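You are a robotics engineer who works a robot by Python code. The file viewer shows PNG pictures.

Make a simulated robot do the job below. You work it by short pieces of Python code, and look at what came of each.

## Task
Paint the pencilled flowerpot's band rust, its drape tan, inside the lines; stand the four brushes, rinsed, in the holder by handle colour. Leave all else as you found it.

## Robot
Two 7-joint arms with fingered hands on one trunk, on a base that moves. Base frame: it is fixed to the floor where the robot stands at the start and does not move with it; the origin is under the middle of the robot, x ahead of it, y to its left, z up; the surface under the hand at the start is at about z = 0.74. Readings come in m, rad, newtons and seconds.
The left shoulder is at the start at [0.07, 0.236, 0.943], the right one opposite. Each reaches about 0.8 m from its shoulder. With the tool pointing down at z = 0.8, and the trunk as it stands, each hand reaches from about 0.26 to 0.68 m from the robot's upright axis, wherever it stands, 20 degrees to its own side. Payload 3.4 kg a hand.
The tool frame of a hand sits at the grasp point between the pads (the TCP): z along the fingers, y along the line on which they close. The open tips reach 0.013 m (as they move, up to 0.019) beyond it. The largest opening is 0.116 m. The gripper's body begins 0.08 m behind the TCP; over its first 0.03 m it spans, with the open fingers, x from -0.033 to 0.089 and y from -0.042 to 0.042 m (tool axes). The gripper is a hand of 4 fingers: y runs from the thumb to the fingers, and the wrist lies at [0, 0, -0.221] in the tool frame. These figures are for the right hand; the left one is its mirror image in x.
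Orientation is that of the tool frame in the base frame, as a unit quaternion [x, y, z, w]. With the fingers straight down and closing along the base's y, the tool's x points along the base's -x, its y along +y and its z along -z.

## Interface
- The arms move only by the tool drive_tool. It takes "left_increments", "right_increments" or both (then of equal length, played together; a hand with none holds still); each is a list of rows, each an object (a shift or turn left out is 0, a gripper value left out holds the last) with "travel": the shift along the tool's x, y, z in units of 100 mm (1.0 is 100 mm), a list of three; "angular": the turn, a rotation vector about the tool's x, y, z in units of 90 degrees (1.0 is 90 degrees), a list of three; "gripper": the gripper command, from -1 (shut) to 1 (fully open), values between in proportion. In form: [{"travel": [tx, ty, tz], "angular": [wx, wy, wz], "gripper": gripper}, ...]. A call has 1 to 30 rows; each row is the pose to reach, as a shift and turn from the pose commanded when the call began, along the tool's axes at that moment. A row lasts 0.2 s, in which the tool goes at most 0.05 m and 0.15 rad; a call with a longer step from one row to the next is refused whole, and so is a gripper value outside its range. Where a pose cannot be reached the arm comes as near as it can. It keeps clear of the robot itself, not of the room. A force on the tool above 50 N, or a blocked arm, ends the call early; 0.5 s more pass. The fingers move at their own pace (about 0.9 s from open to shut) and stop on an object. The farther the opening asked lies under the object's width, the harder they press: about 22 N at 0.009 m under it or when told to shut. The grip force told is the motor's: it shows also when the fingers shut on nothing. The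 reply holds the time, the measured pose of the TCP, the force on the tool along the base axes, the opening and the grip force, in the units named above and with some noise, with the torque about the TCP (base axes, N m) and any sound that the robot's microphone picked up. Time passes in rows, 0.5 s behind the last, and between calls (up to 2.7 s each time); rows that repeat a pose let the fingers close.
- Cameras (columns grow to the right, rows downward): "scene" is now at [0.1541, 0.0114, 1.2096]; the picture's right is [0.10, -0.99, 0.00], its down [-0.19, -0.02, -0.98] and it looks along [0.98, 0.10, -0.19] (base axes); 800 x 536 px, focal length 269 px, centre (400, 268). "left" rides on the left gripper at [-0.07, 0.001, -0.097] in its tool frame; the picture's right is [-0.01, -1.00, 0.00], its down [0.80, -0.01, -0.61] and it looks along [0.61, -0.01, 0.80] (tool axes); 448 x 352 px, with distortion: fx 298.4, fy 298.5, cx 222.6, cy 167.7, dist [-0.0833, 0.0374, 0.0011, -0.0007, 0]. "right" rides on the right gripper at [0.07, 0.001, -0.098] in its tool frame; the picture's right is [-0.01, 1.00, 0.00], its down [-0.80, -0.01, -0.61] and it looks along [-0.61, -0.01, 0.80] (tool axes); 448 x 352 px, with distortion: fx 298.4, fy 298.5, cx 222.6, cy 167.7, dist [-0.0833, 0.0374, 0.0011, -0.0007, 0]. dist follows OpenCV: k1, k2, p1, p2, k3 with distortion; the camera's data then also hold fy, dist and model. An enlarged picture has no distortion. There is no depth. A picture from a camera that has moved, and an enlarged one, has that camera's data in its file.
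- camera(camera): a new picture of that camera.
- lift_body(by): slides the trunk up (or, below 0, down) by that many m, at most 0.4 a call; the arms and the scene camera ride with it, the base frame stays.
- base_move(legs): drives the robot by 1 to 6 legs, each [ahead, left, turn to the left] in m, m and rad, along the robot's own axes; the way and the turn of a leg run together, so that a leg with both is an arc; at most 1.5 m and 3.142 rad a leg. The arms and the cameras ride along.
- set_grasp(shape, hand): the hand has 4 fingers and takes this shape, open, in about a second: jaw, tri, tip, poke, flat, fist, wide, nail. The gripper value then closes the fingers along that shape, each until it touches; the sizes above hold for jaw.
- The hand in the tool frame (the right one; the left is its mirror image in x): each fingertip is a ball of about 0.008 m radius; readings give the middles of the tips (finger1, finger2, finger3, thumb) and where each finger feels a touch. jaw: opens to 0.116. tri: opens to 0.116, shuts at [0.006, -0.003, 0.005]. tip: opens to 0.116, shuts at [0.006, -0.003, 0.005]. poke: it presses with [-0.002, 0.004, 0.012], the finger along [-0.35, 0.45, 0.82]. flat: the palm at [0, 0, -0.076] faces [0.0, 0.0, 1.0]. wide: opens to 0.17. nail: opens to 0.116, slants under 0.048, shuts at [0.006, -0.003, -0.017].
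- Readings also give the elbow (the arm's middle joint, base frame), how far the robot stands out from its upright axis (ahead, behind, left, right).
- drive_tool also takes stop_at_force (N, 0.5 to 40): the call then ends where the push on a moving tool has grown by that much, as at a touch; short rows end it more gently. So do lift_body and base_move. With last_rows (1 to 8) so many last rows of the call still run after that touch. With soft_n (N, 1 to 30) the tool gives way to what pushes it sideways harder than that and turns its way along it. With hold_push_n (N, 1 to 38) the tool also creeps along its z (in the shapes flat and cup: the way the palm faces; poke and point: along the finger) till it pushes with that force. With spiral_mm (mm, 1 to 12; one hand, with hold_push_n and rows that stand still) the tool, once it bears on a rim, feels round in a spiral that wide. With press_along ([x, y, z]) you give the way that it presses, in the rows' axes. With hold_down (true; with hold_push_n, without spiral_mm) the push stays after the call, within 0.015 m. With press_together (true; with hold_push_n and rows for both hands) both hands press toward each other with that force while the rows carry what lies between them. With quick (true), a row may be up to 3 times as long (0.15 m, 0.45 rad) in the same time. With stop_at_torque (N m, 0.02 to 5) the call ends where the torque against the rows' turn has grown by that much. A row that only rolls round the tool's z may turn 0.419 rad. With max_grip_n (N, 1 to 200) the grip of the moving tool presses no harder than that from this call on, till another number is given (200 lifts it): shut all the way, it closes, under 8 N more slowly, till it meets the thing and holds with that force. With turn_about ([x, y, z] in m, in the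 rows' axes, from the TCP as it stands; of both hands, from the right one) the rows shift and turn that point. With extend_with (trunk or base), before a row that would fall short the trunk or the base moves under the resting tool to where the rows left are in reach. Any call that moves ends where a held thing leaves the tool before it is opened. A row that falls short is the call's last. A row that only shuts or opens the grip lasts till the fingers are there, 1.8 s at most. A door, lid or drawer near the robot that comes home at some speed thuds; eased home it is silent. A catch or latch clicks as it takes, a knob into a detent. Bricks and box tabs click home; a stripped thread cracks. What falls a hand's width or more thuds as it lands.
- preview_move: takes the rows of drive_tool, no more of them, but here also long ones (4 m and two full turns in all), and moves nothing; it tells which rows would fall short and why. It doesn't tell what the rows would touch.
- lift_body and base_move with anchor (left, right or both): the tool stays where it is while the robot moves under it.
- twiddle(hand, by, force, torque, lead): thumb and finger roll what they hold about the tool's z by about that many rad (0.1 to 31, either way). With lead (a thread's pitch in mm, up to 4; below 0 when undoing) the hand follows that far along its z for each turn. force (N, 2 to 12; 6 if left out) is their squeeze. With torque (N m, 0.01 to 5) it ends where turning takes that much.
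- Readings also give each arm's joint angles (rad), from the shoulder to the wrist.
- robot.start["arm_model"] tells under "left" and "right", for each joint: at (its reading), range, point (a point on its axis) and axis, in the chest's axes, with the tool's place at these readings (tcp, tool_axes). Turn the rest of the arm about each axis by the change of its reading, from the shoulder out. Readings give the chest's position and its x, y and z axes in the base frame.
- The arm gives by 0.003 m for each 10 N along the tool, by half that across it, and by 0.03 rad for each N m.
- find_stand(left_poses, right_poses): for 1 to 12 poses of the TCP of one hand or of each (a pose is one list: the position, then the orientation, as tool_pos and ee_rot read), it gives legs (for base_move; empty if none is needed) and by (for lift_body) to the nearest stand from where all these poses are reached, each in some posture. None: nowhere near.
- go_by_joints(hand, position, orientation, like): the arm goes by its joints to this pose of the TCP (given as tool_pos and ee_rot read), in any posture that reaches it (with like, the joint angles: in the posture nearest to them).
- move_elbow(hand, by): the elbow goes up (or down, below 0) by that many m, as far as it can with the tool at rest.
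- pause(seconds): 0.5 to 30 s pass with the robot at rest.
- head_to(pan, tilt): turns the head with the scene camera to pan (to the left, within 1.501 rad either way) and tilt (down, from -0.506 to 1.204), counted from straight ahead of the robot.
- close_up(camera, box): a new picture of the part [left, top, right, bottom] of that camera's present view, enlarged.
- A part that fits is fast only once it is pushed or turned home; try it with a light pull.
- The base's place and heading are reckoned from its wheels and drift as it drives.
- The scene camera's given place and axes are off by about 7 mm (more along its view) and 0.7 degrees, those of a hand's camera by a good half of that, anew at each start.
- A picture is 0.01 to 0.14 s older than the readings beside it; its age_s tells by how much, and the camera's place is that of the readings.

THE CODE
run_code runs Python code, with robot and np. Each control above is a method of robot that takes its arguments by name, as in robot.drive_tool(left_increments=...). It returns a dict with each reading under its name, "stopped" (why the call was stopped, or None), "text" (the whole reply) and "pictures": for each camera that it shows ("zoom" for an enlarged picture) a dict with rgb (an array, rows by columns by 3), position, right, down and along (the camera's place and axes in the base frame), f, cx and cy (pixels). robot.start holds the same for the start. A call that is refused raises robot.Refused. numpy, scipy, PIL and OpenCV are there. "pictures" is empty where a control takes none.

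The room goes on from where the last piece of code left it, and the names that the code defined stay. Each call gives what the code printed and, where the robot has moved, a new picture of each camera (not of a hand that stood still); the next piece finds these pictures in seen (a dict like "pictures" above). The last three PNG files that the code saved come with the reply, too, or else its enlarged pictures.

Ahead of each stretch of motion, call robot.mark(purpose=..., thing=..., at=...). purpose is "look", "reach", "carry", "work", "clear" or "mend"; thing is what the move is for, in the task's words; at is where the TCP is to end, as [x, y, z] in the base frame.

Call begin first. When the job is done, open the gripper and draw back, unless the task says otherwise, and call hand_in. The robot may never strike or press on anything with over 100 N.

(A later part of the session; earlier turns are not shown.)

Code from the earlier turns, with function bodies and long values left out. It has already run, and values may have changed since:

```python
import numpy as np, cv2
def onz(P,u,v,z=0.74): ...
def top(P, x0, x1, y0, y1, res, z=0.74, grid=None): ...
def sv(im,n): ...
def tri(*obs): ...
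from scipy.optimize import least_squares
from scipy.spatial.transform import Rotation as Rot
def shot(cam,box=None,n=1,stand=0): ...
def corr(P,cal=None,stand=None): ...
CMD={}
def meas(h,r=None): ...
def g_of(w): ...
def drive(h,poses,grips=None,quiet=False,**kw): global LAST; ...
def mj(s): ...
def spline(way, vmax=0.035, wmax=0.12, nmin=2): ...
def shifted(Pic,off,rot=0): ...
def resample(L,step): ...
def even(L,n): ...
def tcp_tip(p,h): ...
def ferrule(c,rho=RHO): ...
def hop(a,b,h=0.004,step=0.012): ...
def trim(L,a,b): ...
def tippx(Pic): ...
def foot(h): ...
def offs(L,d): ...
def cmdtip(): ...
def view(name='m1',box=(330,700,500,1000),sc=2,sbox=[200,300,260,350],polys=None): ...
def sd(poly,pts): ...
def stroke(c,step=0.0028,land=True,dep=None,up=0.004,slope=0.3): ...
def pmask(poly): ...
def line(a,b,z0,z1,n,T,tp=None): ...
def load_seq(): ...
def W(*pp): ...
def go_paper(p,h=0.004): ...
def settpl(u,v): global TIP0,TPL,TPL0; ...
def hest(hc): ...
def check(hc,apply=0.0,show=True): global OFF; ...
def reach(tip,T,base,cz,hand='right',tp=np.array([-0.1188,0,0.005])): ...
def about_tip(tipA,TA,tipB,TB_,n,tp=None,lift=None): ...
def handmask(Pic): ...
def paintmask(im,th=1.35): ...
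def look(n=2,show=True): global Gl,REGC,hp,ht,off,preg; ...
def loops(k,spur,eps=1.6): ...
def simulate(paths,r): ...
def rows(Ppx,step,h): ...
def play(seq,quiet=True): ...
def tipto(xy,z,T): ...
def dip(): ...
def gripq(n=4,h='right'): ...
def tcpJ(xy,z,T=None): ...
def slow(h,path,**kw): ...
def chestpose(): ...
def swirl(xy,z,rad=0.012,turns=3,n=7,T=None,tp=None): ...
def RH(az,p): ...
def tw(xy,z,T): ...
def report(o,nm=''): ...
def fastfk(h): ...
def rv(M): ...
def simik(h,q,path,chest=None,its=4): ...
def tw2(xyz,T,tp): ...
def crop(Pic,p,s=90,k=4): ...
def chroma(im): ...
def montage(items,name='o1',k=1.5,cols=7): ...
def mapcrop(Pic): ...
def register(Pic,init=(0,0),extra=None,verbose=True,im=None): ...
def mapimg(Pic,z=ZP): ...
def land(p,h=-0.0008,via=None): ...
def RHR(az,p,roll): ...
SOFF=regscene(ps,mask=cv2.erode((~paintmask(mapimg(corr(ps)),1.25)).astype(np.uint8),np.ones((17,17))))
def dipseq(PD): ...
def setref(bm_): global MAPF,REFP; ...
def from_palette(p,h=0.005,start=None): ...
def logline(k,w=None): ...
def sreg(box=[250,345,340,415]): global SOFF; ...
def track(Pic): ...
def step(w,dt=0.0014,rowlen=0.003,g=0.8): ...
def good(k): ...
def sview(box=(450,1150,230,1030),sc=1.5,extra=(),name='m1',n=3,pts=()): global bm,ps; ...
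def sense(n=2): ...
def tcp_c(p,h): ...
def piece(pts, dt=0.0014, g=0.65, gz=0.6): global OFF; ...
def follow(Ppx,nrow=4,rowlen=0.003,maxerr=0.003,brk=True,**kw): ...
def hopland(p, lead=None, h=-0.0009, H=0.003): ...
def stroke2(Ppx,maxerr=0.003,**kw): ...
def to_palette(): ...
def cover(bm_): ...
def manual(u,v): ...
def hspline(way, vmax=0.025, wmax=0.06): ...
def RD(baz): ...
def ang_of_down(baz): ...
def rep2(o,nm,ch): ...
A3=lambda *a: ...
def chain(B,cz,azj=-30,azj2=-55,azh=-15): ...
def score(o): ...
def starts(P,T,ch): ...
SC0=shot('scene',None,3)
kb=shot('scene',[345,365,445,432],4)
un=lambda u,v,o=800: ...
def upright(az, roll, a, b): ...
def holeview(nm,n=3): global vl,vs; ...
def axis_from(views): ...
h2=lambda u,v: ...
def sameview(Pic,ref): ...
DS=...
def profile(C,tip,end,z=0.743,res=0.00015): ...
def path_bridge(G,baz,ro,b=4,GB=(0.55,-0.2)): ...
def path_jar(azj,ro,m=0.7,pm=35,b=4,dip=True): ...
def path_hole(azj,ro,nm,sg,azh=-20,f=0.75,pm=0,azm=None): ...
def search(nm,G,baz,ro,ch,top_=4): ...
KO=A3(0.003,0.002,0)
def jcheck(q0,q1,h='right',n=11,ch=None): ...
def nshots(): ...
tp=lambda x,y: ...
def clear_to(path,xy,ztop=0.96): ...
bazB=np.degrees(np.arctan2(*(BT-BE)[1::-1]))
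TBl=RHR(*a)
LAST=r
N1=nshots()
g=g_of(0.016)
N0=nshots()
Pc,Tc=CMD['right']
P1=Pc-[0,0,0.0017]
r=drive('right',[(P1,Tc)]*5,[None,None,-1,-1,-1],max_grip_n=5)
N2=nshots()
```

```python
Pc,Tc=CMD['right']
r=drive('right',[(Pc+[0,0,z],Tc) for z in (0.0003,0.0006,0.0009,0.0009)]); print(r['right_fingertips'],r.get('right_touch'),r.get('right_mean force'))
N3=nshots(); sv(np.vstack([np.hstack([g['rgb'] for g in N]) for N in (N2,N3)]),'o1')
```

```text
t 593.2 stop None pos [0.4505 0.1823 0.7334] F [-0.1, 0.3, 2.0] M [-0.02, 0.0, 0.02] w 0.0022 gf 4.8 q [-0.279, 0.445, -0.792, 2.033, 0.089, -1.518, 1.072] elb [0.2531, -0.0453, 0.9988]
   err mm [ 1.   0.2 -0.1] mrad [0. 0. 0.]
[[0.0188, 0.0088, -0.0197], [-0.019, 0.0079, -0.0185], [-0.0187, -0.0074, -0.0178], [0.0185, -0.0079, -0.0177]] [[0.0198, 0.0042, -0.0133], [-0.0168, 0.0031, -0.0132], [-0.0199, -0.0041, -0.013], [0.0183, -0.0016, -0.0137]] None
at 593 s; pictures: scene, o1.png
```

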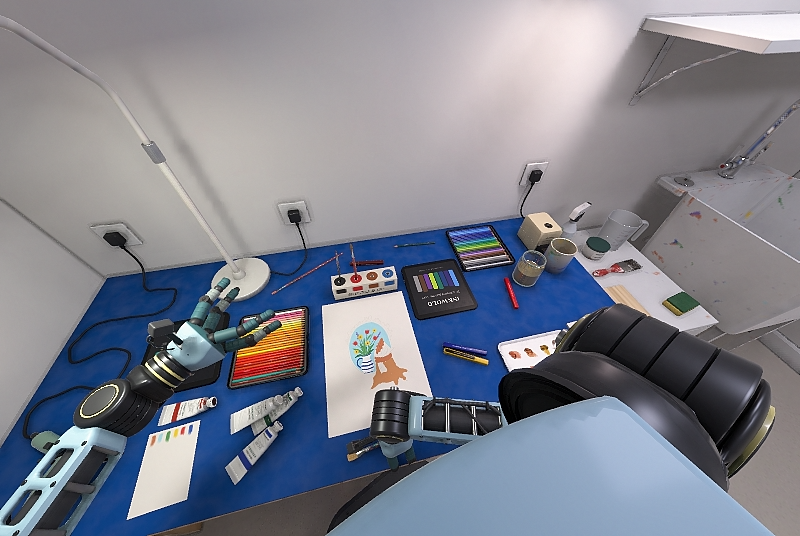

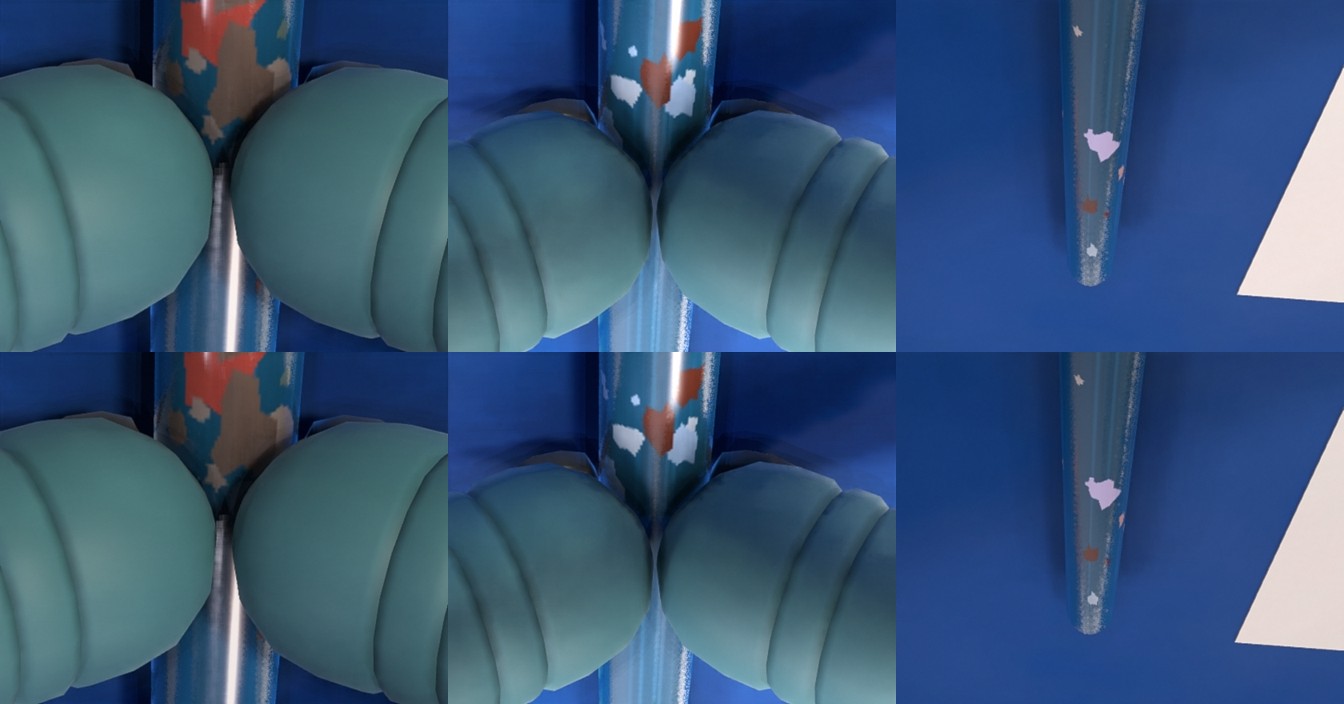

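```python
Pc,Tc=CMD['right']
r=drive('right',[(Pc+[0,0,z],Tc) for z in (0.0003,0.0006,0.0009,0.0011,0.0011,0.0011)]); print(r['right_fingertips'],r.get('right_touch'),r.get('right_mean force'))
N4=nshots(); sv(np.vstack([np.hstack([g['rgb'] for g in N]) for N in (N3,N4)]),'o1')
```

```text
t 594.5 stop None pos [0.4509 0.1823 0.7347] F [0.4, 0.6, 0.8] M [0.02, -0.01, 0.0] w 0.002 gf 5.1 q [-0.279, 0.447, -0.792, 2.037, 0.091, -1.522, 1.072] elb [0.255, -0.0466, 1.0015]
   err mm [1.4 0.2 0.1] mrad [0. 0. 0.]
[[0.0188, 0.0088, -0.0197], [-0.019, 0.0079, -0.0185], [-0.0189, -0.0075, -0.0193], [0.0186, -0.0062, -0.0185]] [[0.0221, 0.0052, -0.0118], [-0.0153, 0.0038, -0.0103], [-0.022, -0.0048, -0.0114], [0.015, -0.0029, -0.012]] [0.2, 0.13, 0.71]
at 595 s; pictures: scene, o1.png
```

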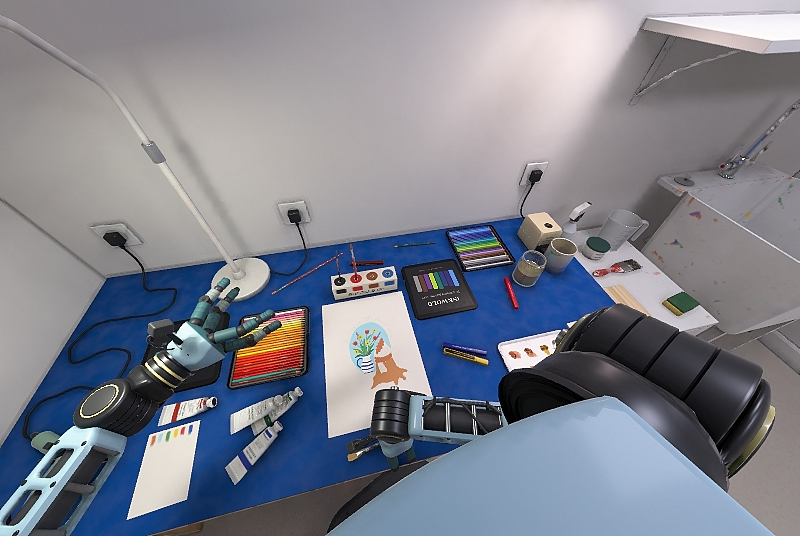

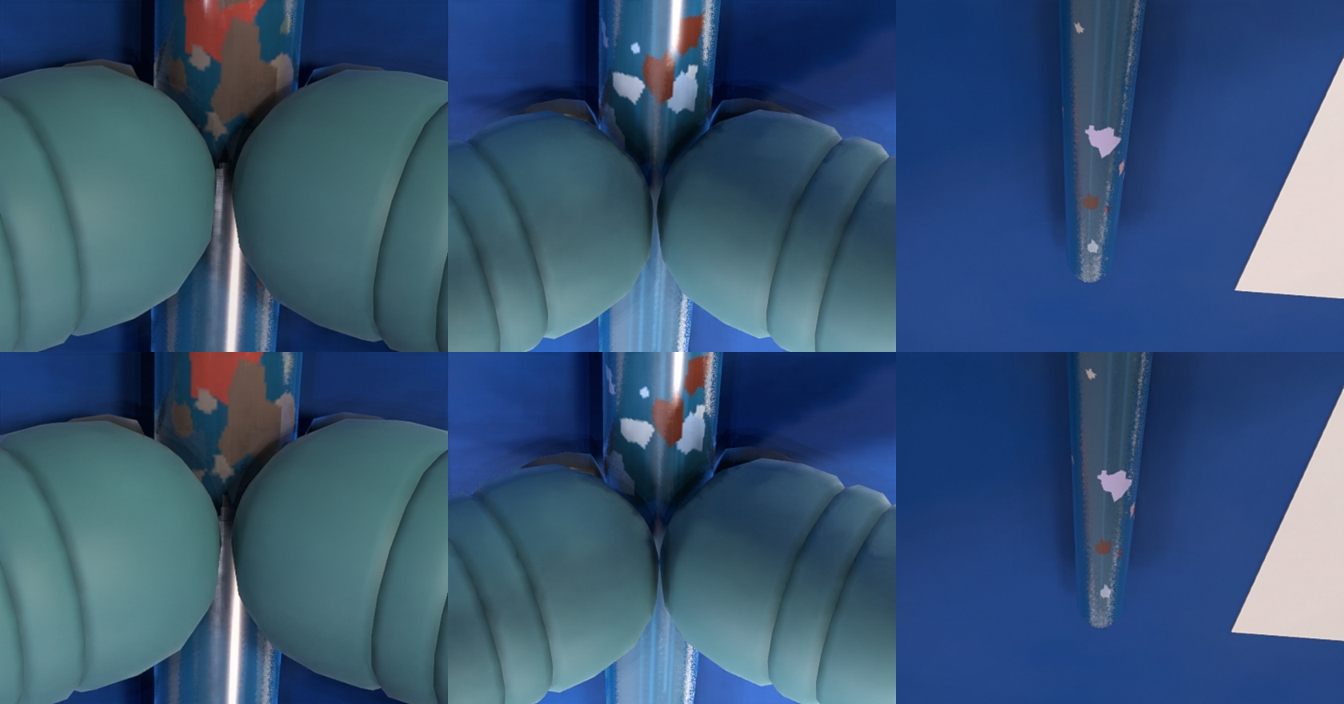

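```python
Pc,Tc=CMD['right']
r=drive('right',[(Pc+[0,0,z],Tc) for z in (0.0004,0.0009,0.0015,0.0023,0.0033,0.0045,0.005)]); print(r['right_fingertips'],r.get('right_touch'),r.get('right_mean force'))
N5=nshots(); sv(np.vstack([np.hstack([g['rgb'] for g in N]) for N in (N4,N5)]),'o1')
```

```text
t 596.3 stop None pos [0.4499 0.1824 0.7398] F [0.3, -0.1, -0.7] M [0.0, 0.03, 0.01] w 0.0012 gf 5.4 q [-0.283, 0.449, -0.791, 2.056, 0.089, -1.538, 1.073] elb [0.255, -0.0466, 1.0015]
   err mm [0.4 0.3 0.2] mrad [0. 0. 0.]
[[0.0188, 0.0088, -0.0197], [-0.019, 0.0079, -0.0185], [-0.0189, -0.0075, -0.0193], [0.0193, -0.0079, -0.0183]] [[0.0222, 0.0059, -0.0094], [-0.0151, 0.0046, -0.0111], [-0.0217, -0.0045, -0.0105], [0.0145, -0.003, -0.0109]] None
at 596 s; pictures: scene, right, o1.png
```

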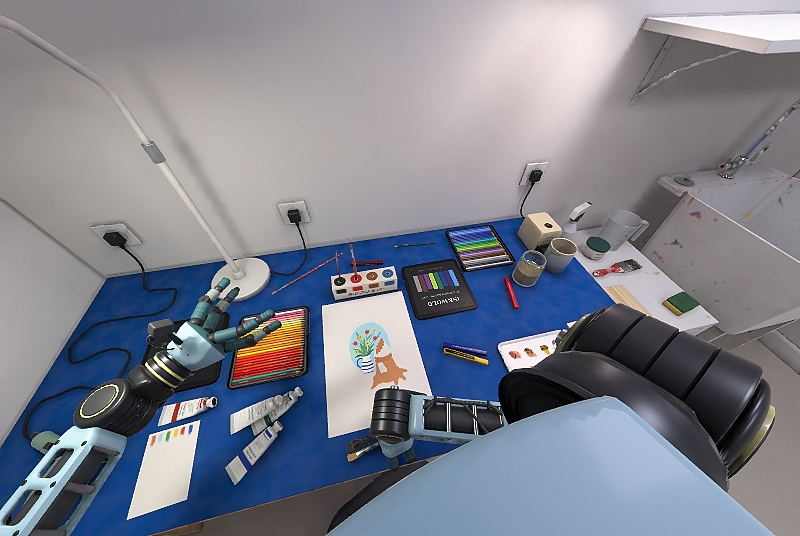

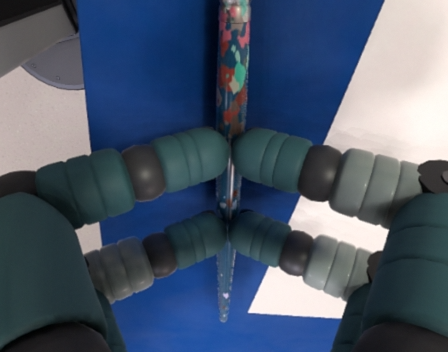

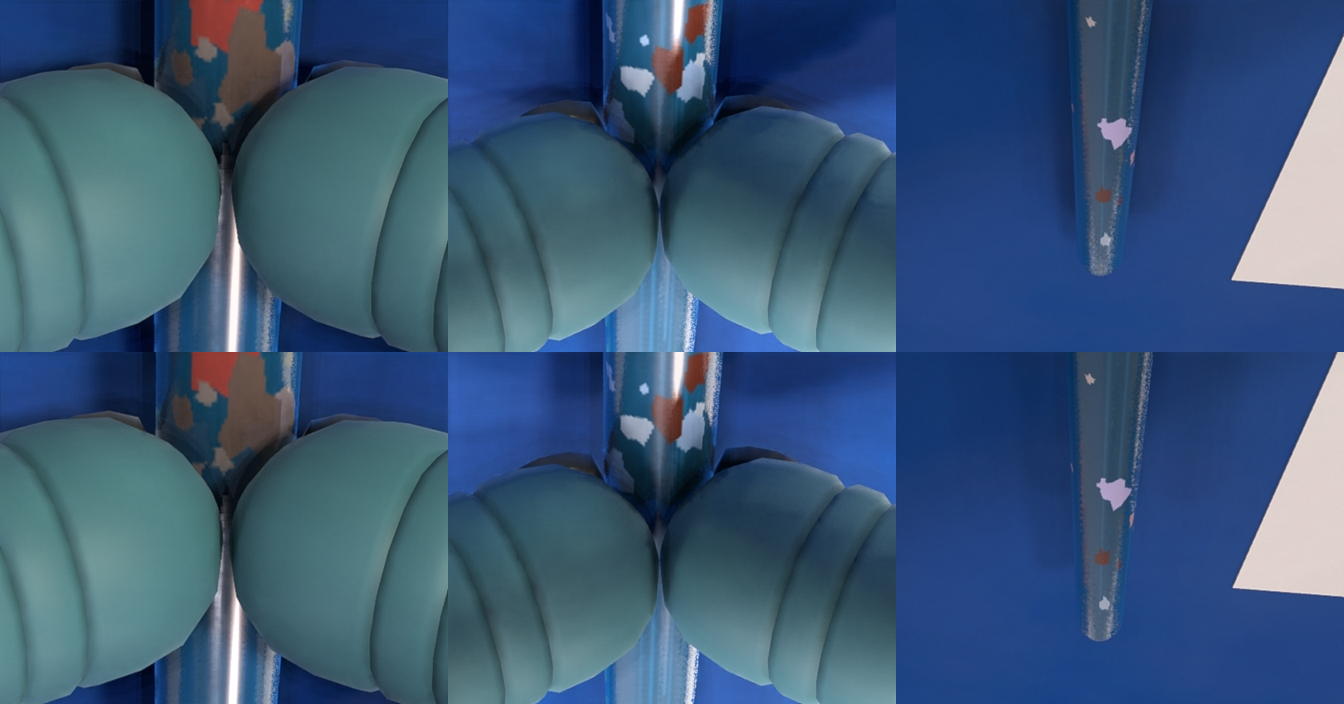

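```python
Pc,Tc=CMD['right']
robot.mark(purpose='carry',thing='blue brush onto the rim and tin, to take it in the fingers',at=[0.54,-0.207,0.743])
r=drive('right',[(Pc+[0,-z*0.3,z],Tc) for z in (0.001,0.003,0.006,0.009,0.012,0.0145,0.016)]); print(r['right_fingertips'],r.get('right_touch'))
N6=nshots(); sv(np.vstack([np.hstack([g['rgb'] for g in N]) for N in (N5,N6)]),'o1')
b3=shot('scene',[335,425,395,475],3); sv(b3['rgb'],'o2')
```

```text
t 598.1 stop None pos [0.4503 0.1769 0.7566] F [-0.3, 0.4, 0.9] M [0.03, 0.02, -0.01] w 0.0013 gf 5.2 q [-0.293, 0.469, -0.775, 2.121, 0.103, -1.581, 1.072] elb [0.2498, -0.0539, 1.0042]
   err mm [ 0.8 -0.4  1. ] mrad [0. 0. 0.]
[[0.0188, 0.0088, -0.0197], [-0.019, 0.0079, -0.0185], [-0.0189, -0.0075, -0.0193], [0.0193, -0.0079, -0.0183]] [[0.0232, 0.0059, -0.0105], [-0.0146, 0.0044, -0.0114], [-0.0221, -0.0042, -0.0114], [0.0152, -0.0025, -0.0109]]
at 598 s; pictures: scene, right, o1.png, o2.png
```

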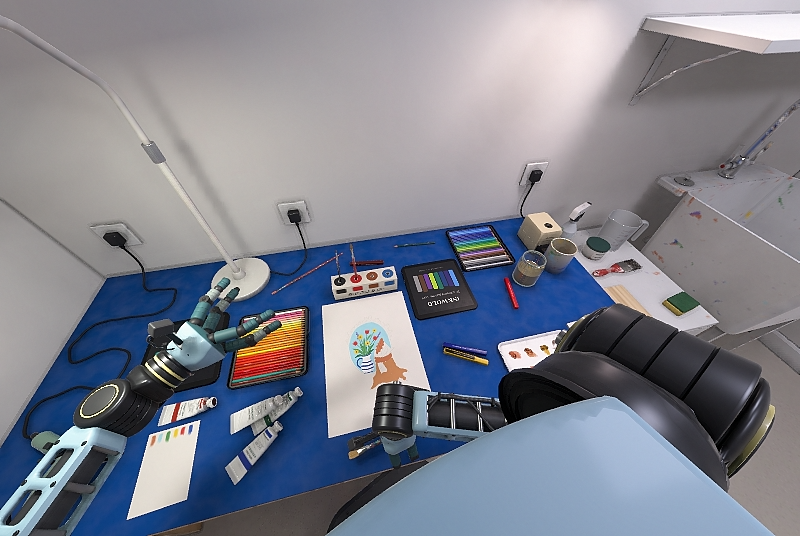

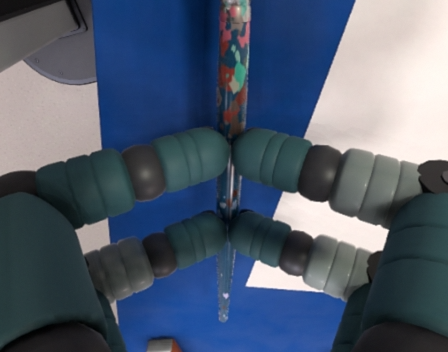

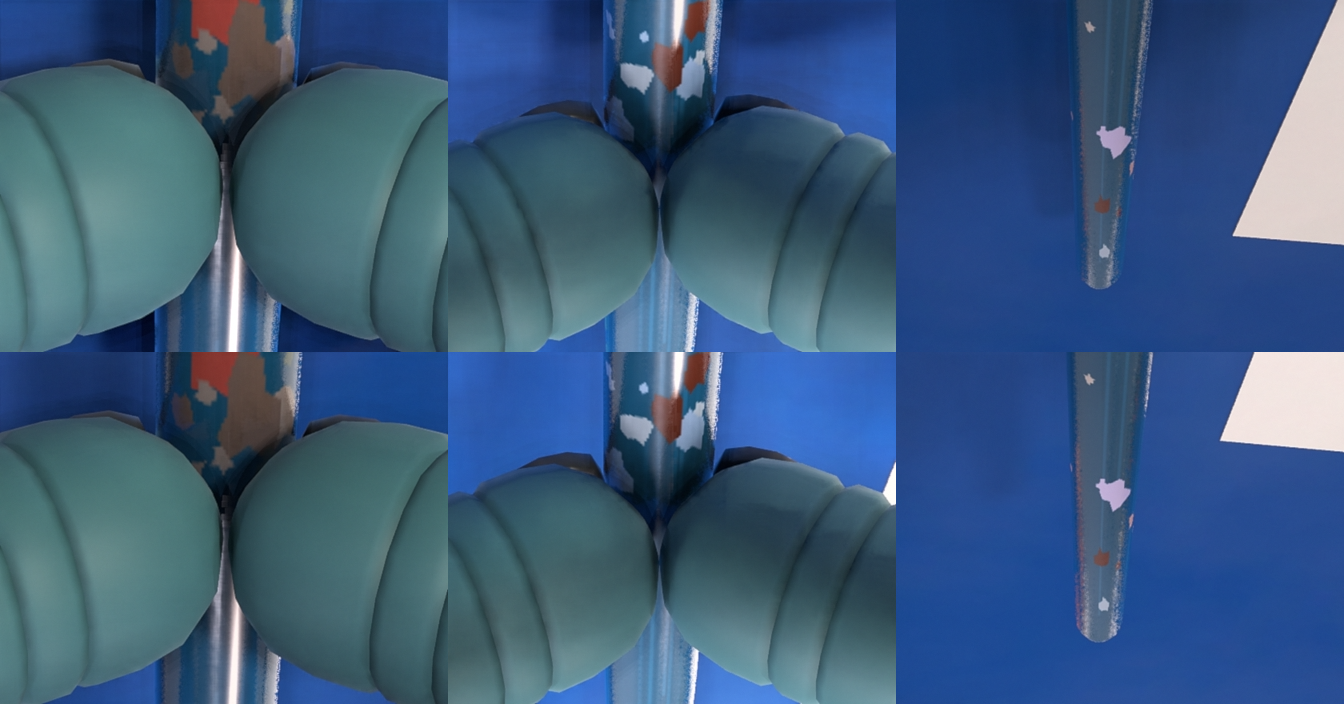

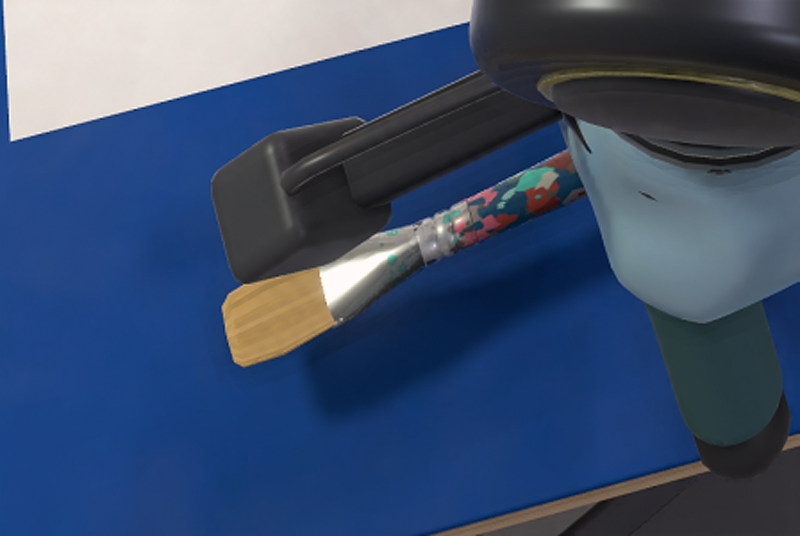

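```python
tipN=A3(0.1018,0.0035,-0.0077); endN=A3(-0.1086,-0.0025,-0.0112)
def bridgepose(tipN,endN,tip,ro,baz=184,slope=1.1):
    d=A3(np.cos(np.radians(baz)),np.sin(np.radians(baz)),np.tan(np.radians(slope))); d/=np.linalg.norm(d); u=(tipN-endN)/np.linalg.norm(tipN-endN)
    x=least_squares(lambda x:(RHR(x[0],x[1],ro)@u-d)*100,[4,90]).x; hb=(x[0],x[1],ro); return A3(*tip)-RHR(*hb)@tipN,hb
PBr,hb=bridgepose(tipN,endN,(0.435,-0.2165,0.755),-180); print(PBr,hb); TB=RHR(*hb)
Pc,Tc=CMD['right']; print(Rot.from_matrix(Tc.T@TBl).as_rotvec())
CMD['right']=(Pc,TBl)
p=hspline([(Pc,(bazB-180,90,-180)),(A3(0.485,0.0,0.761),(-52,90.5,-180)),(PBr+[-0.006,0.03,0.018],(hb[0]-6,hb[1],-180)),(PBr+[0,0,0.007],hb)],vmax=0.017,wmax=0.072); o=simik('right',LAST['right_joint angles'],p); rep2(o,'',None)
print('lowest over markers',min(min((P+T@e)[2] for e in (tipN,endN)) for P,T in p[:-4]))
r=slow('right',p); print(r['right_fingertips'],r.get('right_touch'))
N7=nshots(); sv(np.vstack([np.hstack([g['rgb'] for g in N]) for N in (N6,N7)]),'o1')
b3=shot('scene',[452,292,537,368],3); sv(b3['rgb'],'o2')
```

```text
[ 0.53631226 -0.21002335  0.74365723] (np.float64(5.63354264941584), np.float64(92.05347341619984), -180)
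[0.00309617 0.00253016 0.00512732]
               n 29 step 0.13 margin 0.33(j4) q4 1.56..2.19 err 0.0000 elbz 1.00 end [-0.15  1.36 -0.58  1.56  1.3  -0.9  -1.53] [ 0.32 -0.21  1.18]
lowest over markers 0.7634814386134425
t 600.2 stop stopped in row 9 (right hand): the held thing left the tool; the commanded pose is now the measured one pos [0.4673 0.0922 0.7588] F [0.2, 0.6, 0.4] M [-0.01, 0.0, 0.01] w 0.0 gf 4.9 q [-0.283, 0.796, -0.667, 2.19, 0.377, -1.433, 0.672] elb [0.2708, -0.1305, 1.0471]
   err mm [-69.  302.2   8.1] mrad [  -18.6   -33.7 -1456.5]
STOPPED stopped in row 9 (right hand): the held thing left the tool; the commanded pose is now the measured one
[[0.0187, 0.0071, -0.0195], [-0.0188, 0.0065, -0.018], [-0.0192, -0.0075, -0.0182], [0.0196, -0.006, -0.0179]] None
at 600 s; pictures: scene, right, left, o1.png, o2.png
```

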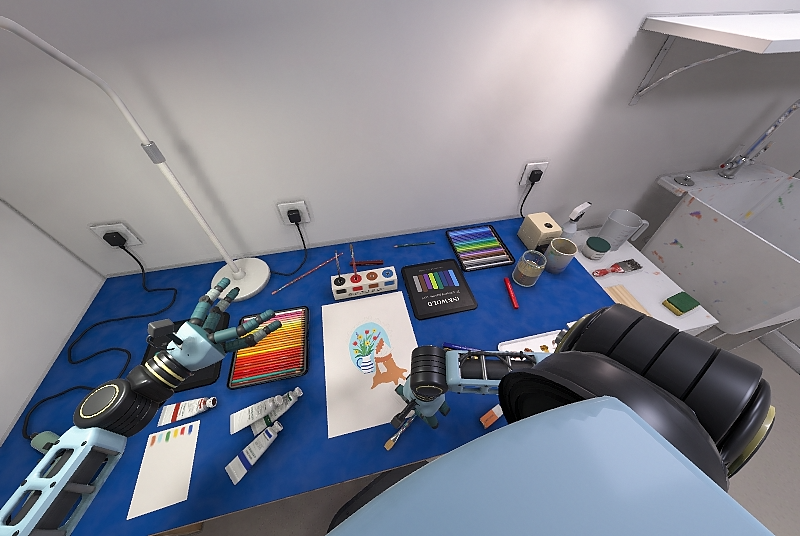

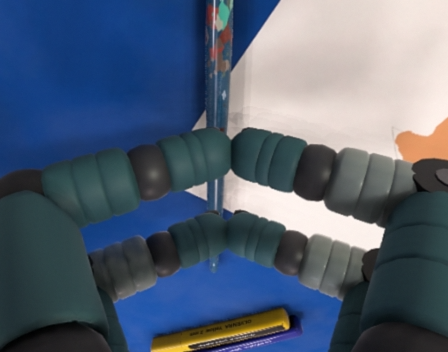

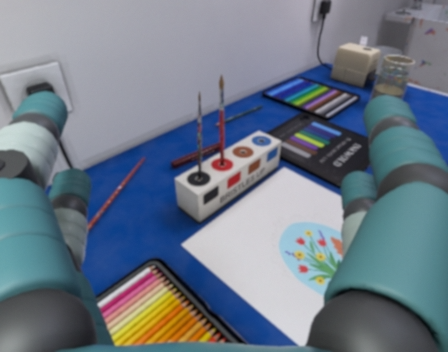

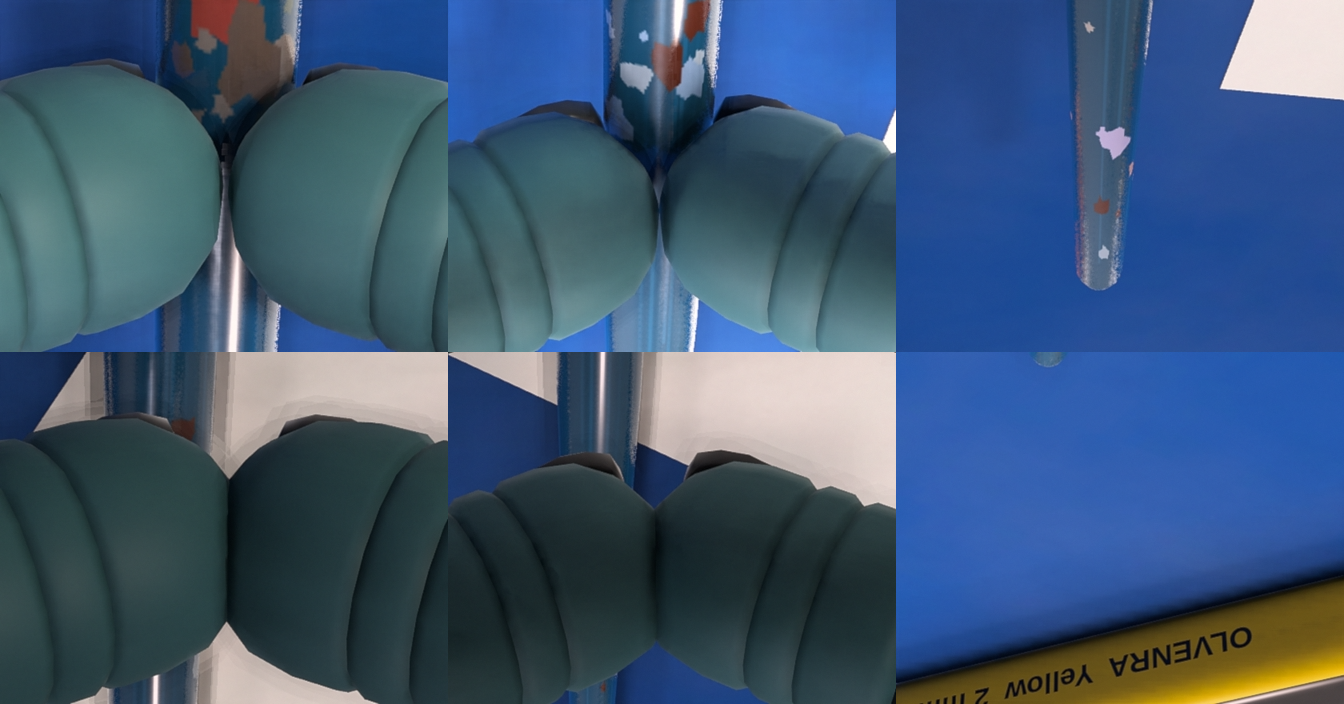

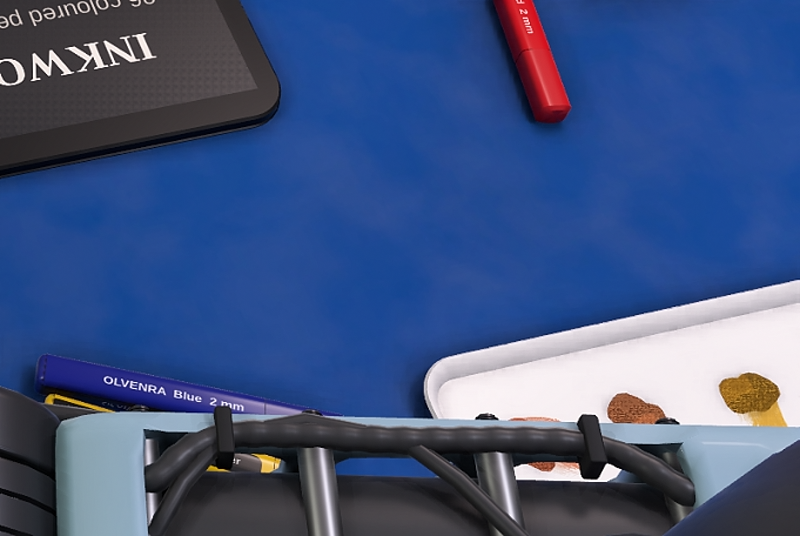

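```python
print(r.get('sound'))
b1=shot('right',[110,200,330,352],2); b2=shot('right',[150,0,310,126],2); b3=shot('scene',[370,400,440,460],3); b4=shot('right',[130,250,320,352],2)
sv(cv2.resize(np.hstack([b1['rgb'],b2['rgb']]),None,fx=2,fy=2,interpolation=cv2.INTER_CUBIC),'o1'); sv(b3['rgb'],'o2')
sv(top(corr(hs0) if 'hs0' in globals() else shifted(SC0,SOFF+DS-KO),0.40,0.60,-0.17,0.0,0.0002,0.747,grid=0.02),'o3')
```

```text
None
at 600 s; pictures: o1.png, o2.png, o3.png
```

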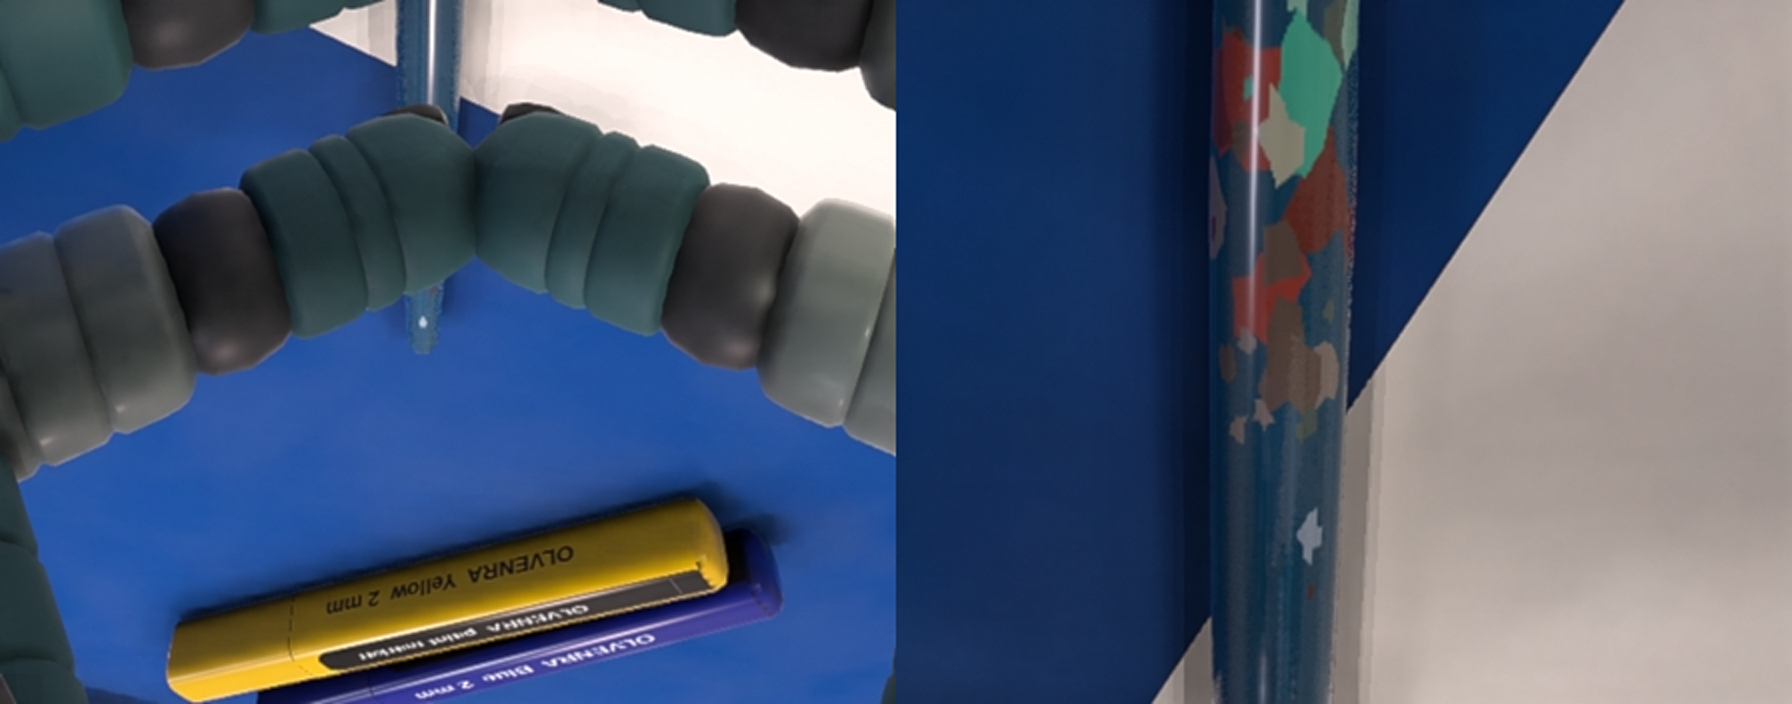

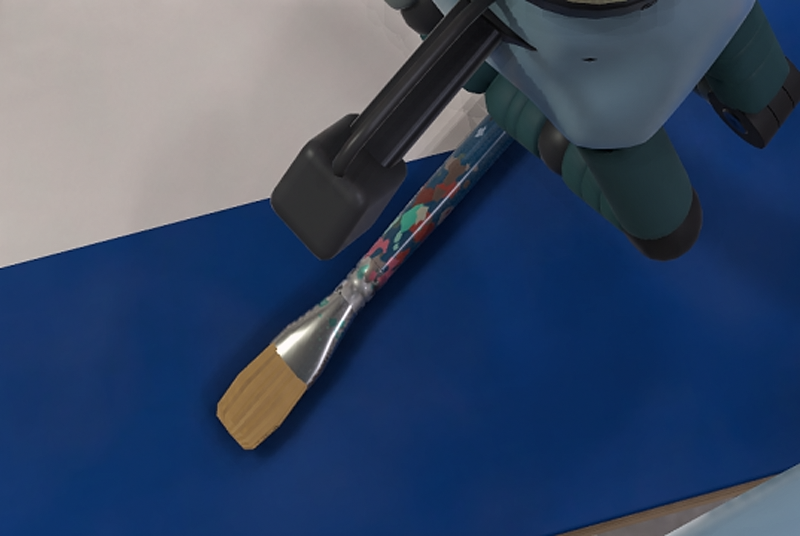

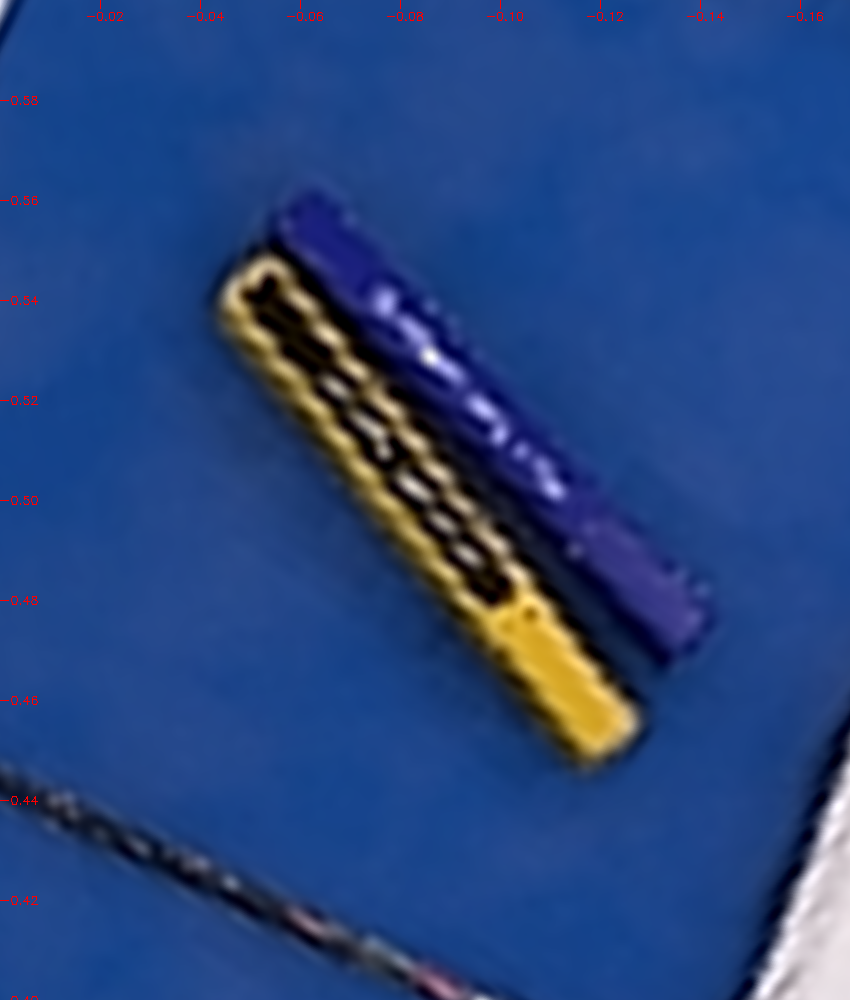

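```python
P,T=meas('right')
pts=np.array([onz(corr(b1),*h2(423,347),0.744),onz(corr(b1),*h2(429,10),0.7445),onz(corr(b2),*h2(1278-896,690),0.7445),onz(corr(b2),*h2(1286-896,20),0.7445)])
L=(pts-P)@T; print(L.round(4)); BE=pts[0]; BT=onz(corr(b3),232,431,0.743)-KO; d=(pts[3]-pts[0]); d[2]=0; d/=np.linalg.norm(d); bazB=np.degrees(np.arctan2(d[1],d[0])); print(BE.round(4),BT.round(4),bazB,np.degrees(np.arctan2(*(BT-BE)[1::-1])),np.linalg.norm(BT-BE))
Y0=onz(corr(b1),*h2(712,545),0.747); Y1=onz(corr(b1),*h2(172,662),0.747); print('yellow',Y0.round(4),Y1.round(4))
print('height of marker',tri((corr(b1),*h2(705,578)),(shifted(kb,SOFF+DS-KO),560,40))[0] if False else '')
GE=BE+d*0.010; a=(bazB-180,90,-180); TE=RHR(*a); print(GE)
Yx=Y0+(Y1-Y0)*0.5; print('cross',Yx)
```

```text
[[-0.093  -0.0076  0.0147]
 [-0.0226 -0.005   0.0143]
 [ 0.0112 -0.0031  0.0143]
 [ 0.0559 -0.0019  0.0143]]
[ 4.796e-01 -3.000e-04  7.440e-01] [0.441  0.2046 0.743 ] 99.99418542285967 100.66976402090096 0.2085270994850983
yellow [ 0.5434 -0.0476  0.747 ] [ 0.4479 -0.118   0.747 ]
height of marker 
[0.47784795 0.00953932 0.744     ]
cross [ 0.49567398 -0.0828028   0.747     ]
at 600 s; pictures: none, as the robot has not moved
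```

```python
bazB=100.3; a=(bazB-180,90,-180); TE=RHR(*a); Pc,Tc=CMD['right']
robot.mark(purpose='mend',thing='the dropped blue brush, by its thin end',at=[float(GE[0]),float(GE[1]),0.733])
H1=np.r_[GE[:2],0.746]
p=spline([(Pc,Tc),(np.r_[GE[:2]+d[:2]*0.02,0.756],TE),(H1,TE)],vmax=0.022); r=drive('right',p,g_of(0.016)); print(r['right_fingertips'])
b1=shot('right',[160,0,300,110],2); b2=shot('right',[160,105,300,215],2)
sv(cv2.resize(np.hstack([b1['rgb'],b2['rgb']]),None,fx=2,fy=2,interpolation=cv2.INTER_CUBIC),'o1')
```

```text
t 601.9 stop None pos [0.4782 0.0089 0.7469] F [-0.9, -0.4, -0.1] M [0.03, 0.01, 0.01] w 0.016 gf 0.2 q [-0.394, 1.018, -0.49, 2.121, 0.581, -1.208, 0.592] elb [0.2675, -0.1772, 1.0982]
   err mm [ 0.4 -0.6  0.9] mrad [5.6 0.5 1.6]
[[0.0183, 0.016, -0.0184], [-0.0196, 0.0153, -0.017], [-0.0195, -0.0157, -0.0166], [0.0184, -0.0163, -0.0167]]
at 602 s; pictures: scene, right, o1.png
```

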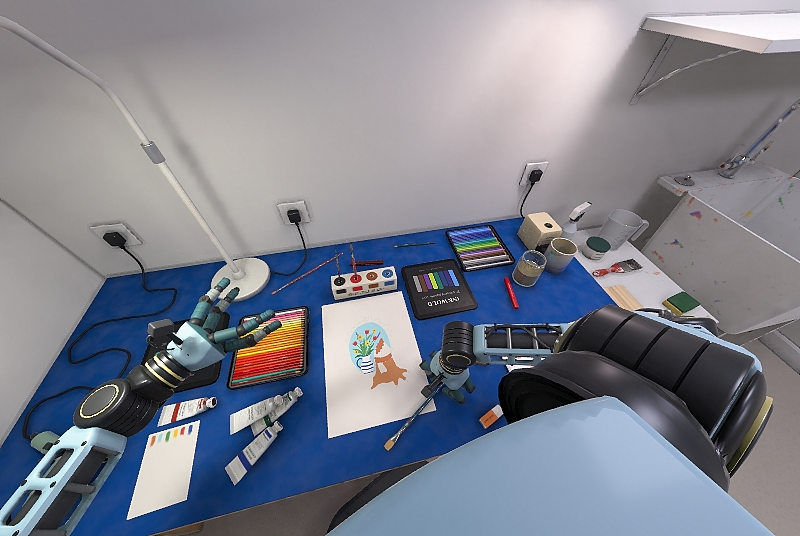

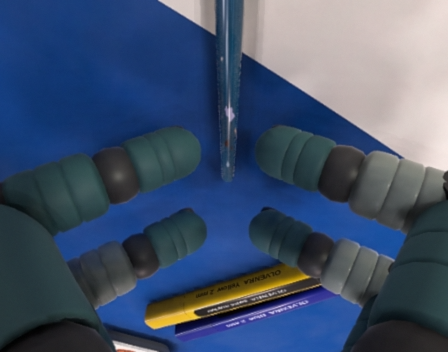

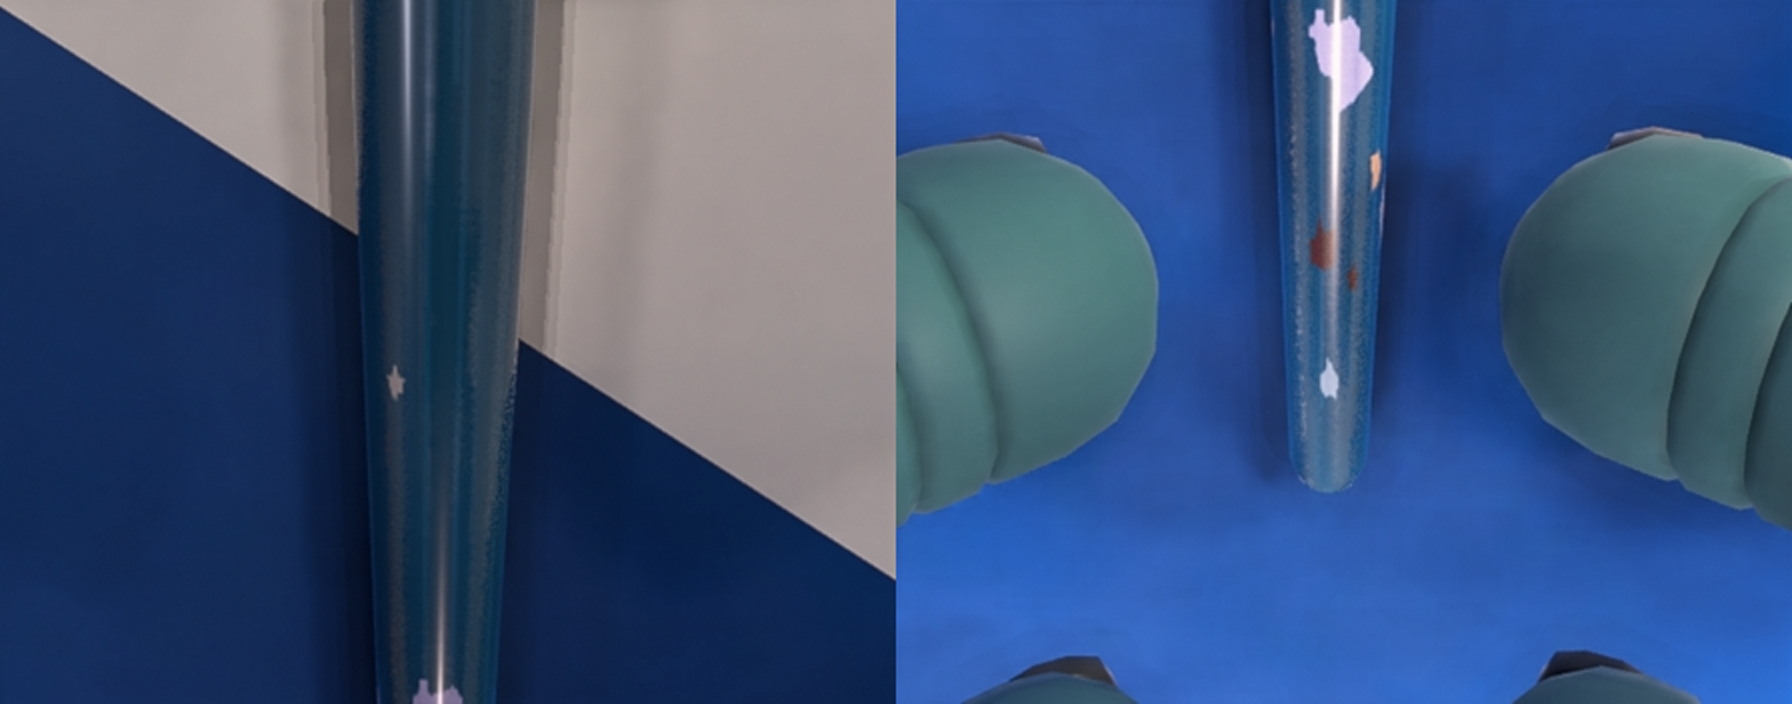

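```python
Pc,Tc=CMD['right']; tgt=Pc-Tc[:,0]*0.008+Tc[:,1]*0.0002; tgt[2]=0.7345
r=drive('right',[(np.r_[Pc[:2]+(tgt-Pc)[:2]*min(1,s_*1.4),Pc[2]+(tgt-Pc)[2]*s_],Tc) for s_ in (0.2,0.55,0.87,1)])
N0=nshots(); Pc,Tc=CMD['right']
r=drive('right',[(Pc,Tc)]*8,[None]*5+[-1]*3,hold_push_n=3,max_grip_n=5); print(r['right_fingertips'],r.get('right_touch'),r.get('right_mean force'))
N1=nshots(); sv(np.vstack([np.hstack([g['rgb'] for g in N[:2]]) for N in (N0,N1)]),'o1')
```

```text
t 603.2 stop None pos [4.793e-01 7.000e-04 7.364e-01] F [-0.3, -0.2, 0.1] M [-0.02, 0.01, 0.02] w 0.016 gf 0.1 q [-0.391, 1.007, -0.494, 2.073, 0.585, -1.178, 0.572] elb [0.27, -0.1726, 1.0968]
   err mm [-0.2 -1.   1.9] mrad [ 5.6  0.5 -8.4]
t 605.8 stop None pos [0.4791 0.0019 0.7318] F [0.9, 0.3, 2.2] M [0.05, -0.01, -0.03] w 0.0 gf 4.7 q [-0.386, 0.997, -0.501, 2.056, 0.581, -1.168, 0.565] elb [0.2649, -0.171, 1.0931]
   err mm [-0.4  0.2 -2.7] mrad [ 6.9  2.  -5.6]
[[0.0191, 0.0075, -0.0183], [-0.019, 0.0055, -0.0185], [-0.0195, -0.0057, -0.0176], [0.0185, -0.0059, -0.0186]] [[0.0198, 0.0029, -0.0132], None, None, [0.0196, -0.0017, -0.0125]] [0.09, -0.15, 1.14]
at 606 s; pictures: scene, right, o1.png
```

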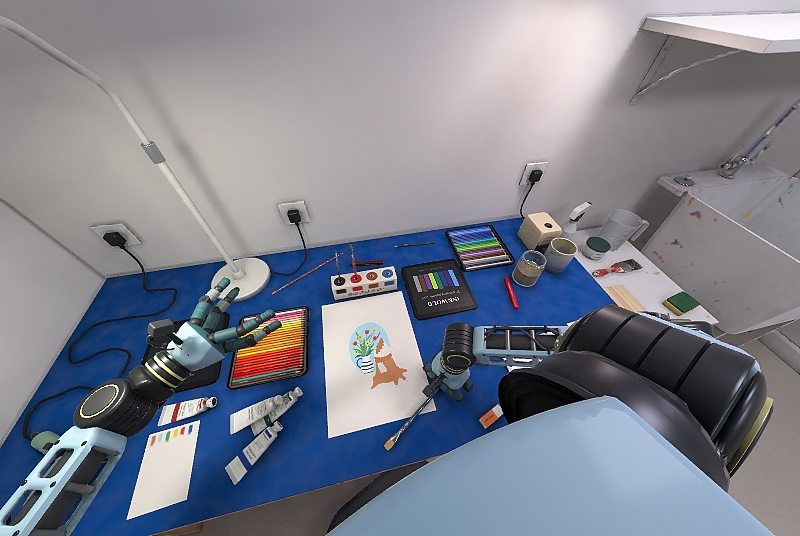

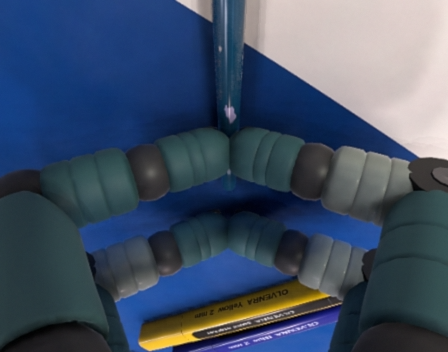

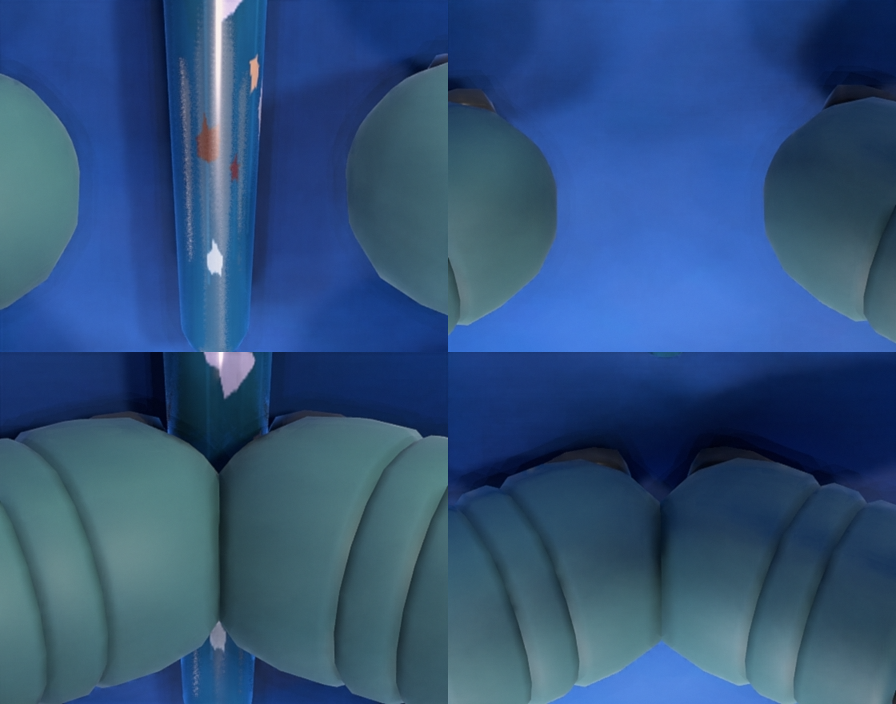

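```python
Pc,Tc=CMD['right']
robot.mark(purpose='mend',thing="blue brush's end onto the yellow marker, to take it in the fingers",at=[0.501,-0.118,0.752])
r=drive('right',[(Pc+[0,0,z],Tc) for z in (0.0004,0.0009,0.0015,0.0023,0.0035,0.0055,0.008,0.011,0.014,0.017,0.0195,0.021)]); print(r['right_fingertips'],r.get('right_touch'))
N2=nshots(); sv(np.vstack([np.hstack([g['rgb'] for g in N[:2]]) for N in (N1,N2)]),'o1'); b3=shot('scene',[375,365,475,455],3); sv(b3['rgb'],'o2')
```

```text
t 608.5 stop None pos [0.4777 0.0023 0.7506] F [-0.1, 0.1, 0.8] M [-0.02, 0.01, 0.04] w 0.0 gf 5.0 q [-0.41, 1.047, -0.466, 2.131, 0.607, -1.199, 0.597] elb [0.2686, -0.1781, 1.1013]
   err mm [-1.4  0.4 -2.2] mrad [-2.6 -3.1 -0. ]
[[0.0191, 0.0075, -0.0183], [-0.019, 0.0055, -0.0185], [-0.0195, -0.0057, -0.0176], [0.0185, -0.0059, -0.0186]] [[0.0212, 0.0038, -0.0123], None, None, [0.0209, -0.0019, -0.011]]
at 608 s; pictures: scene, right, o1.png, o2.png
```

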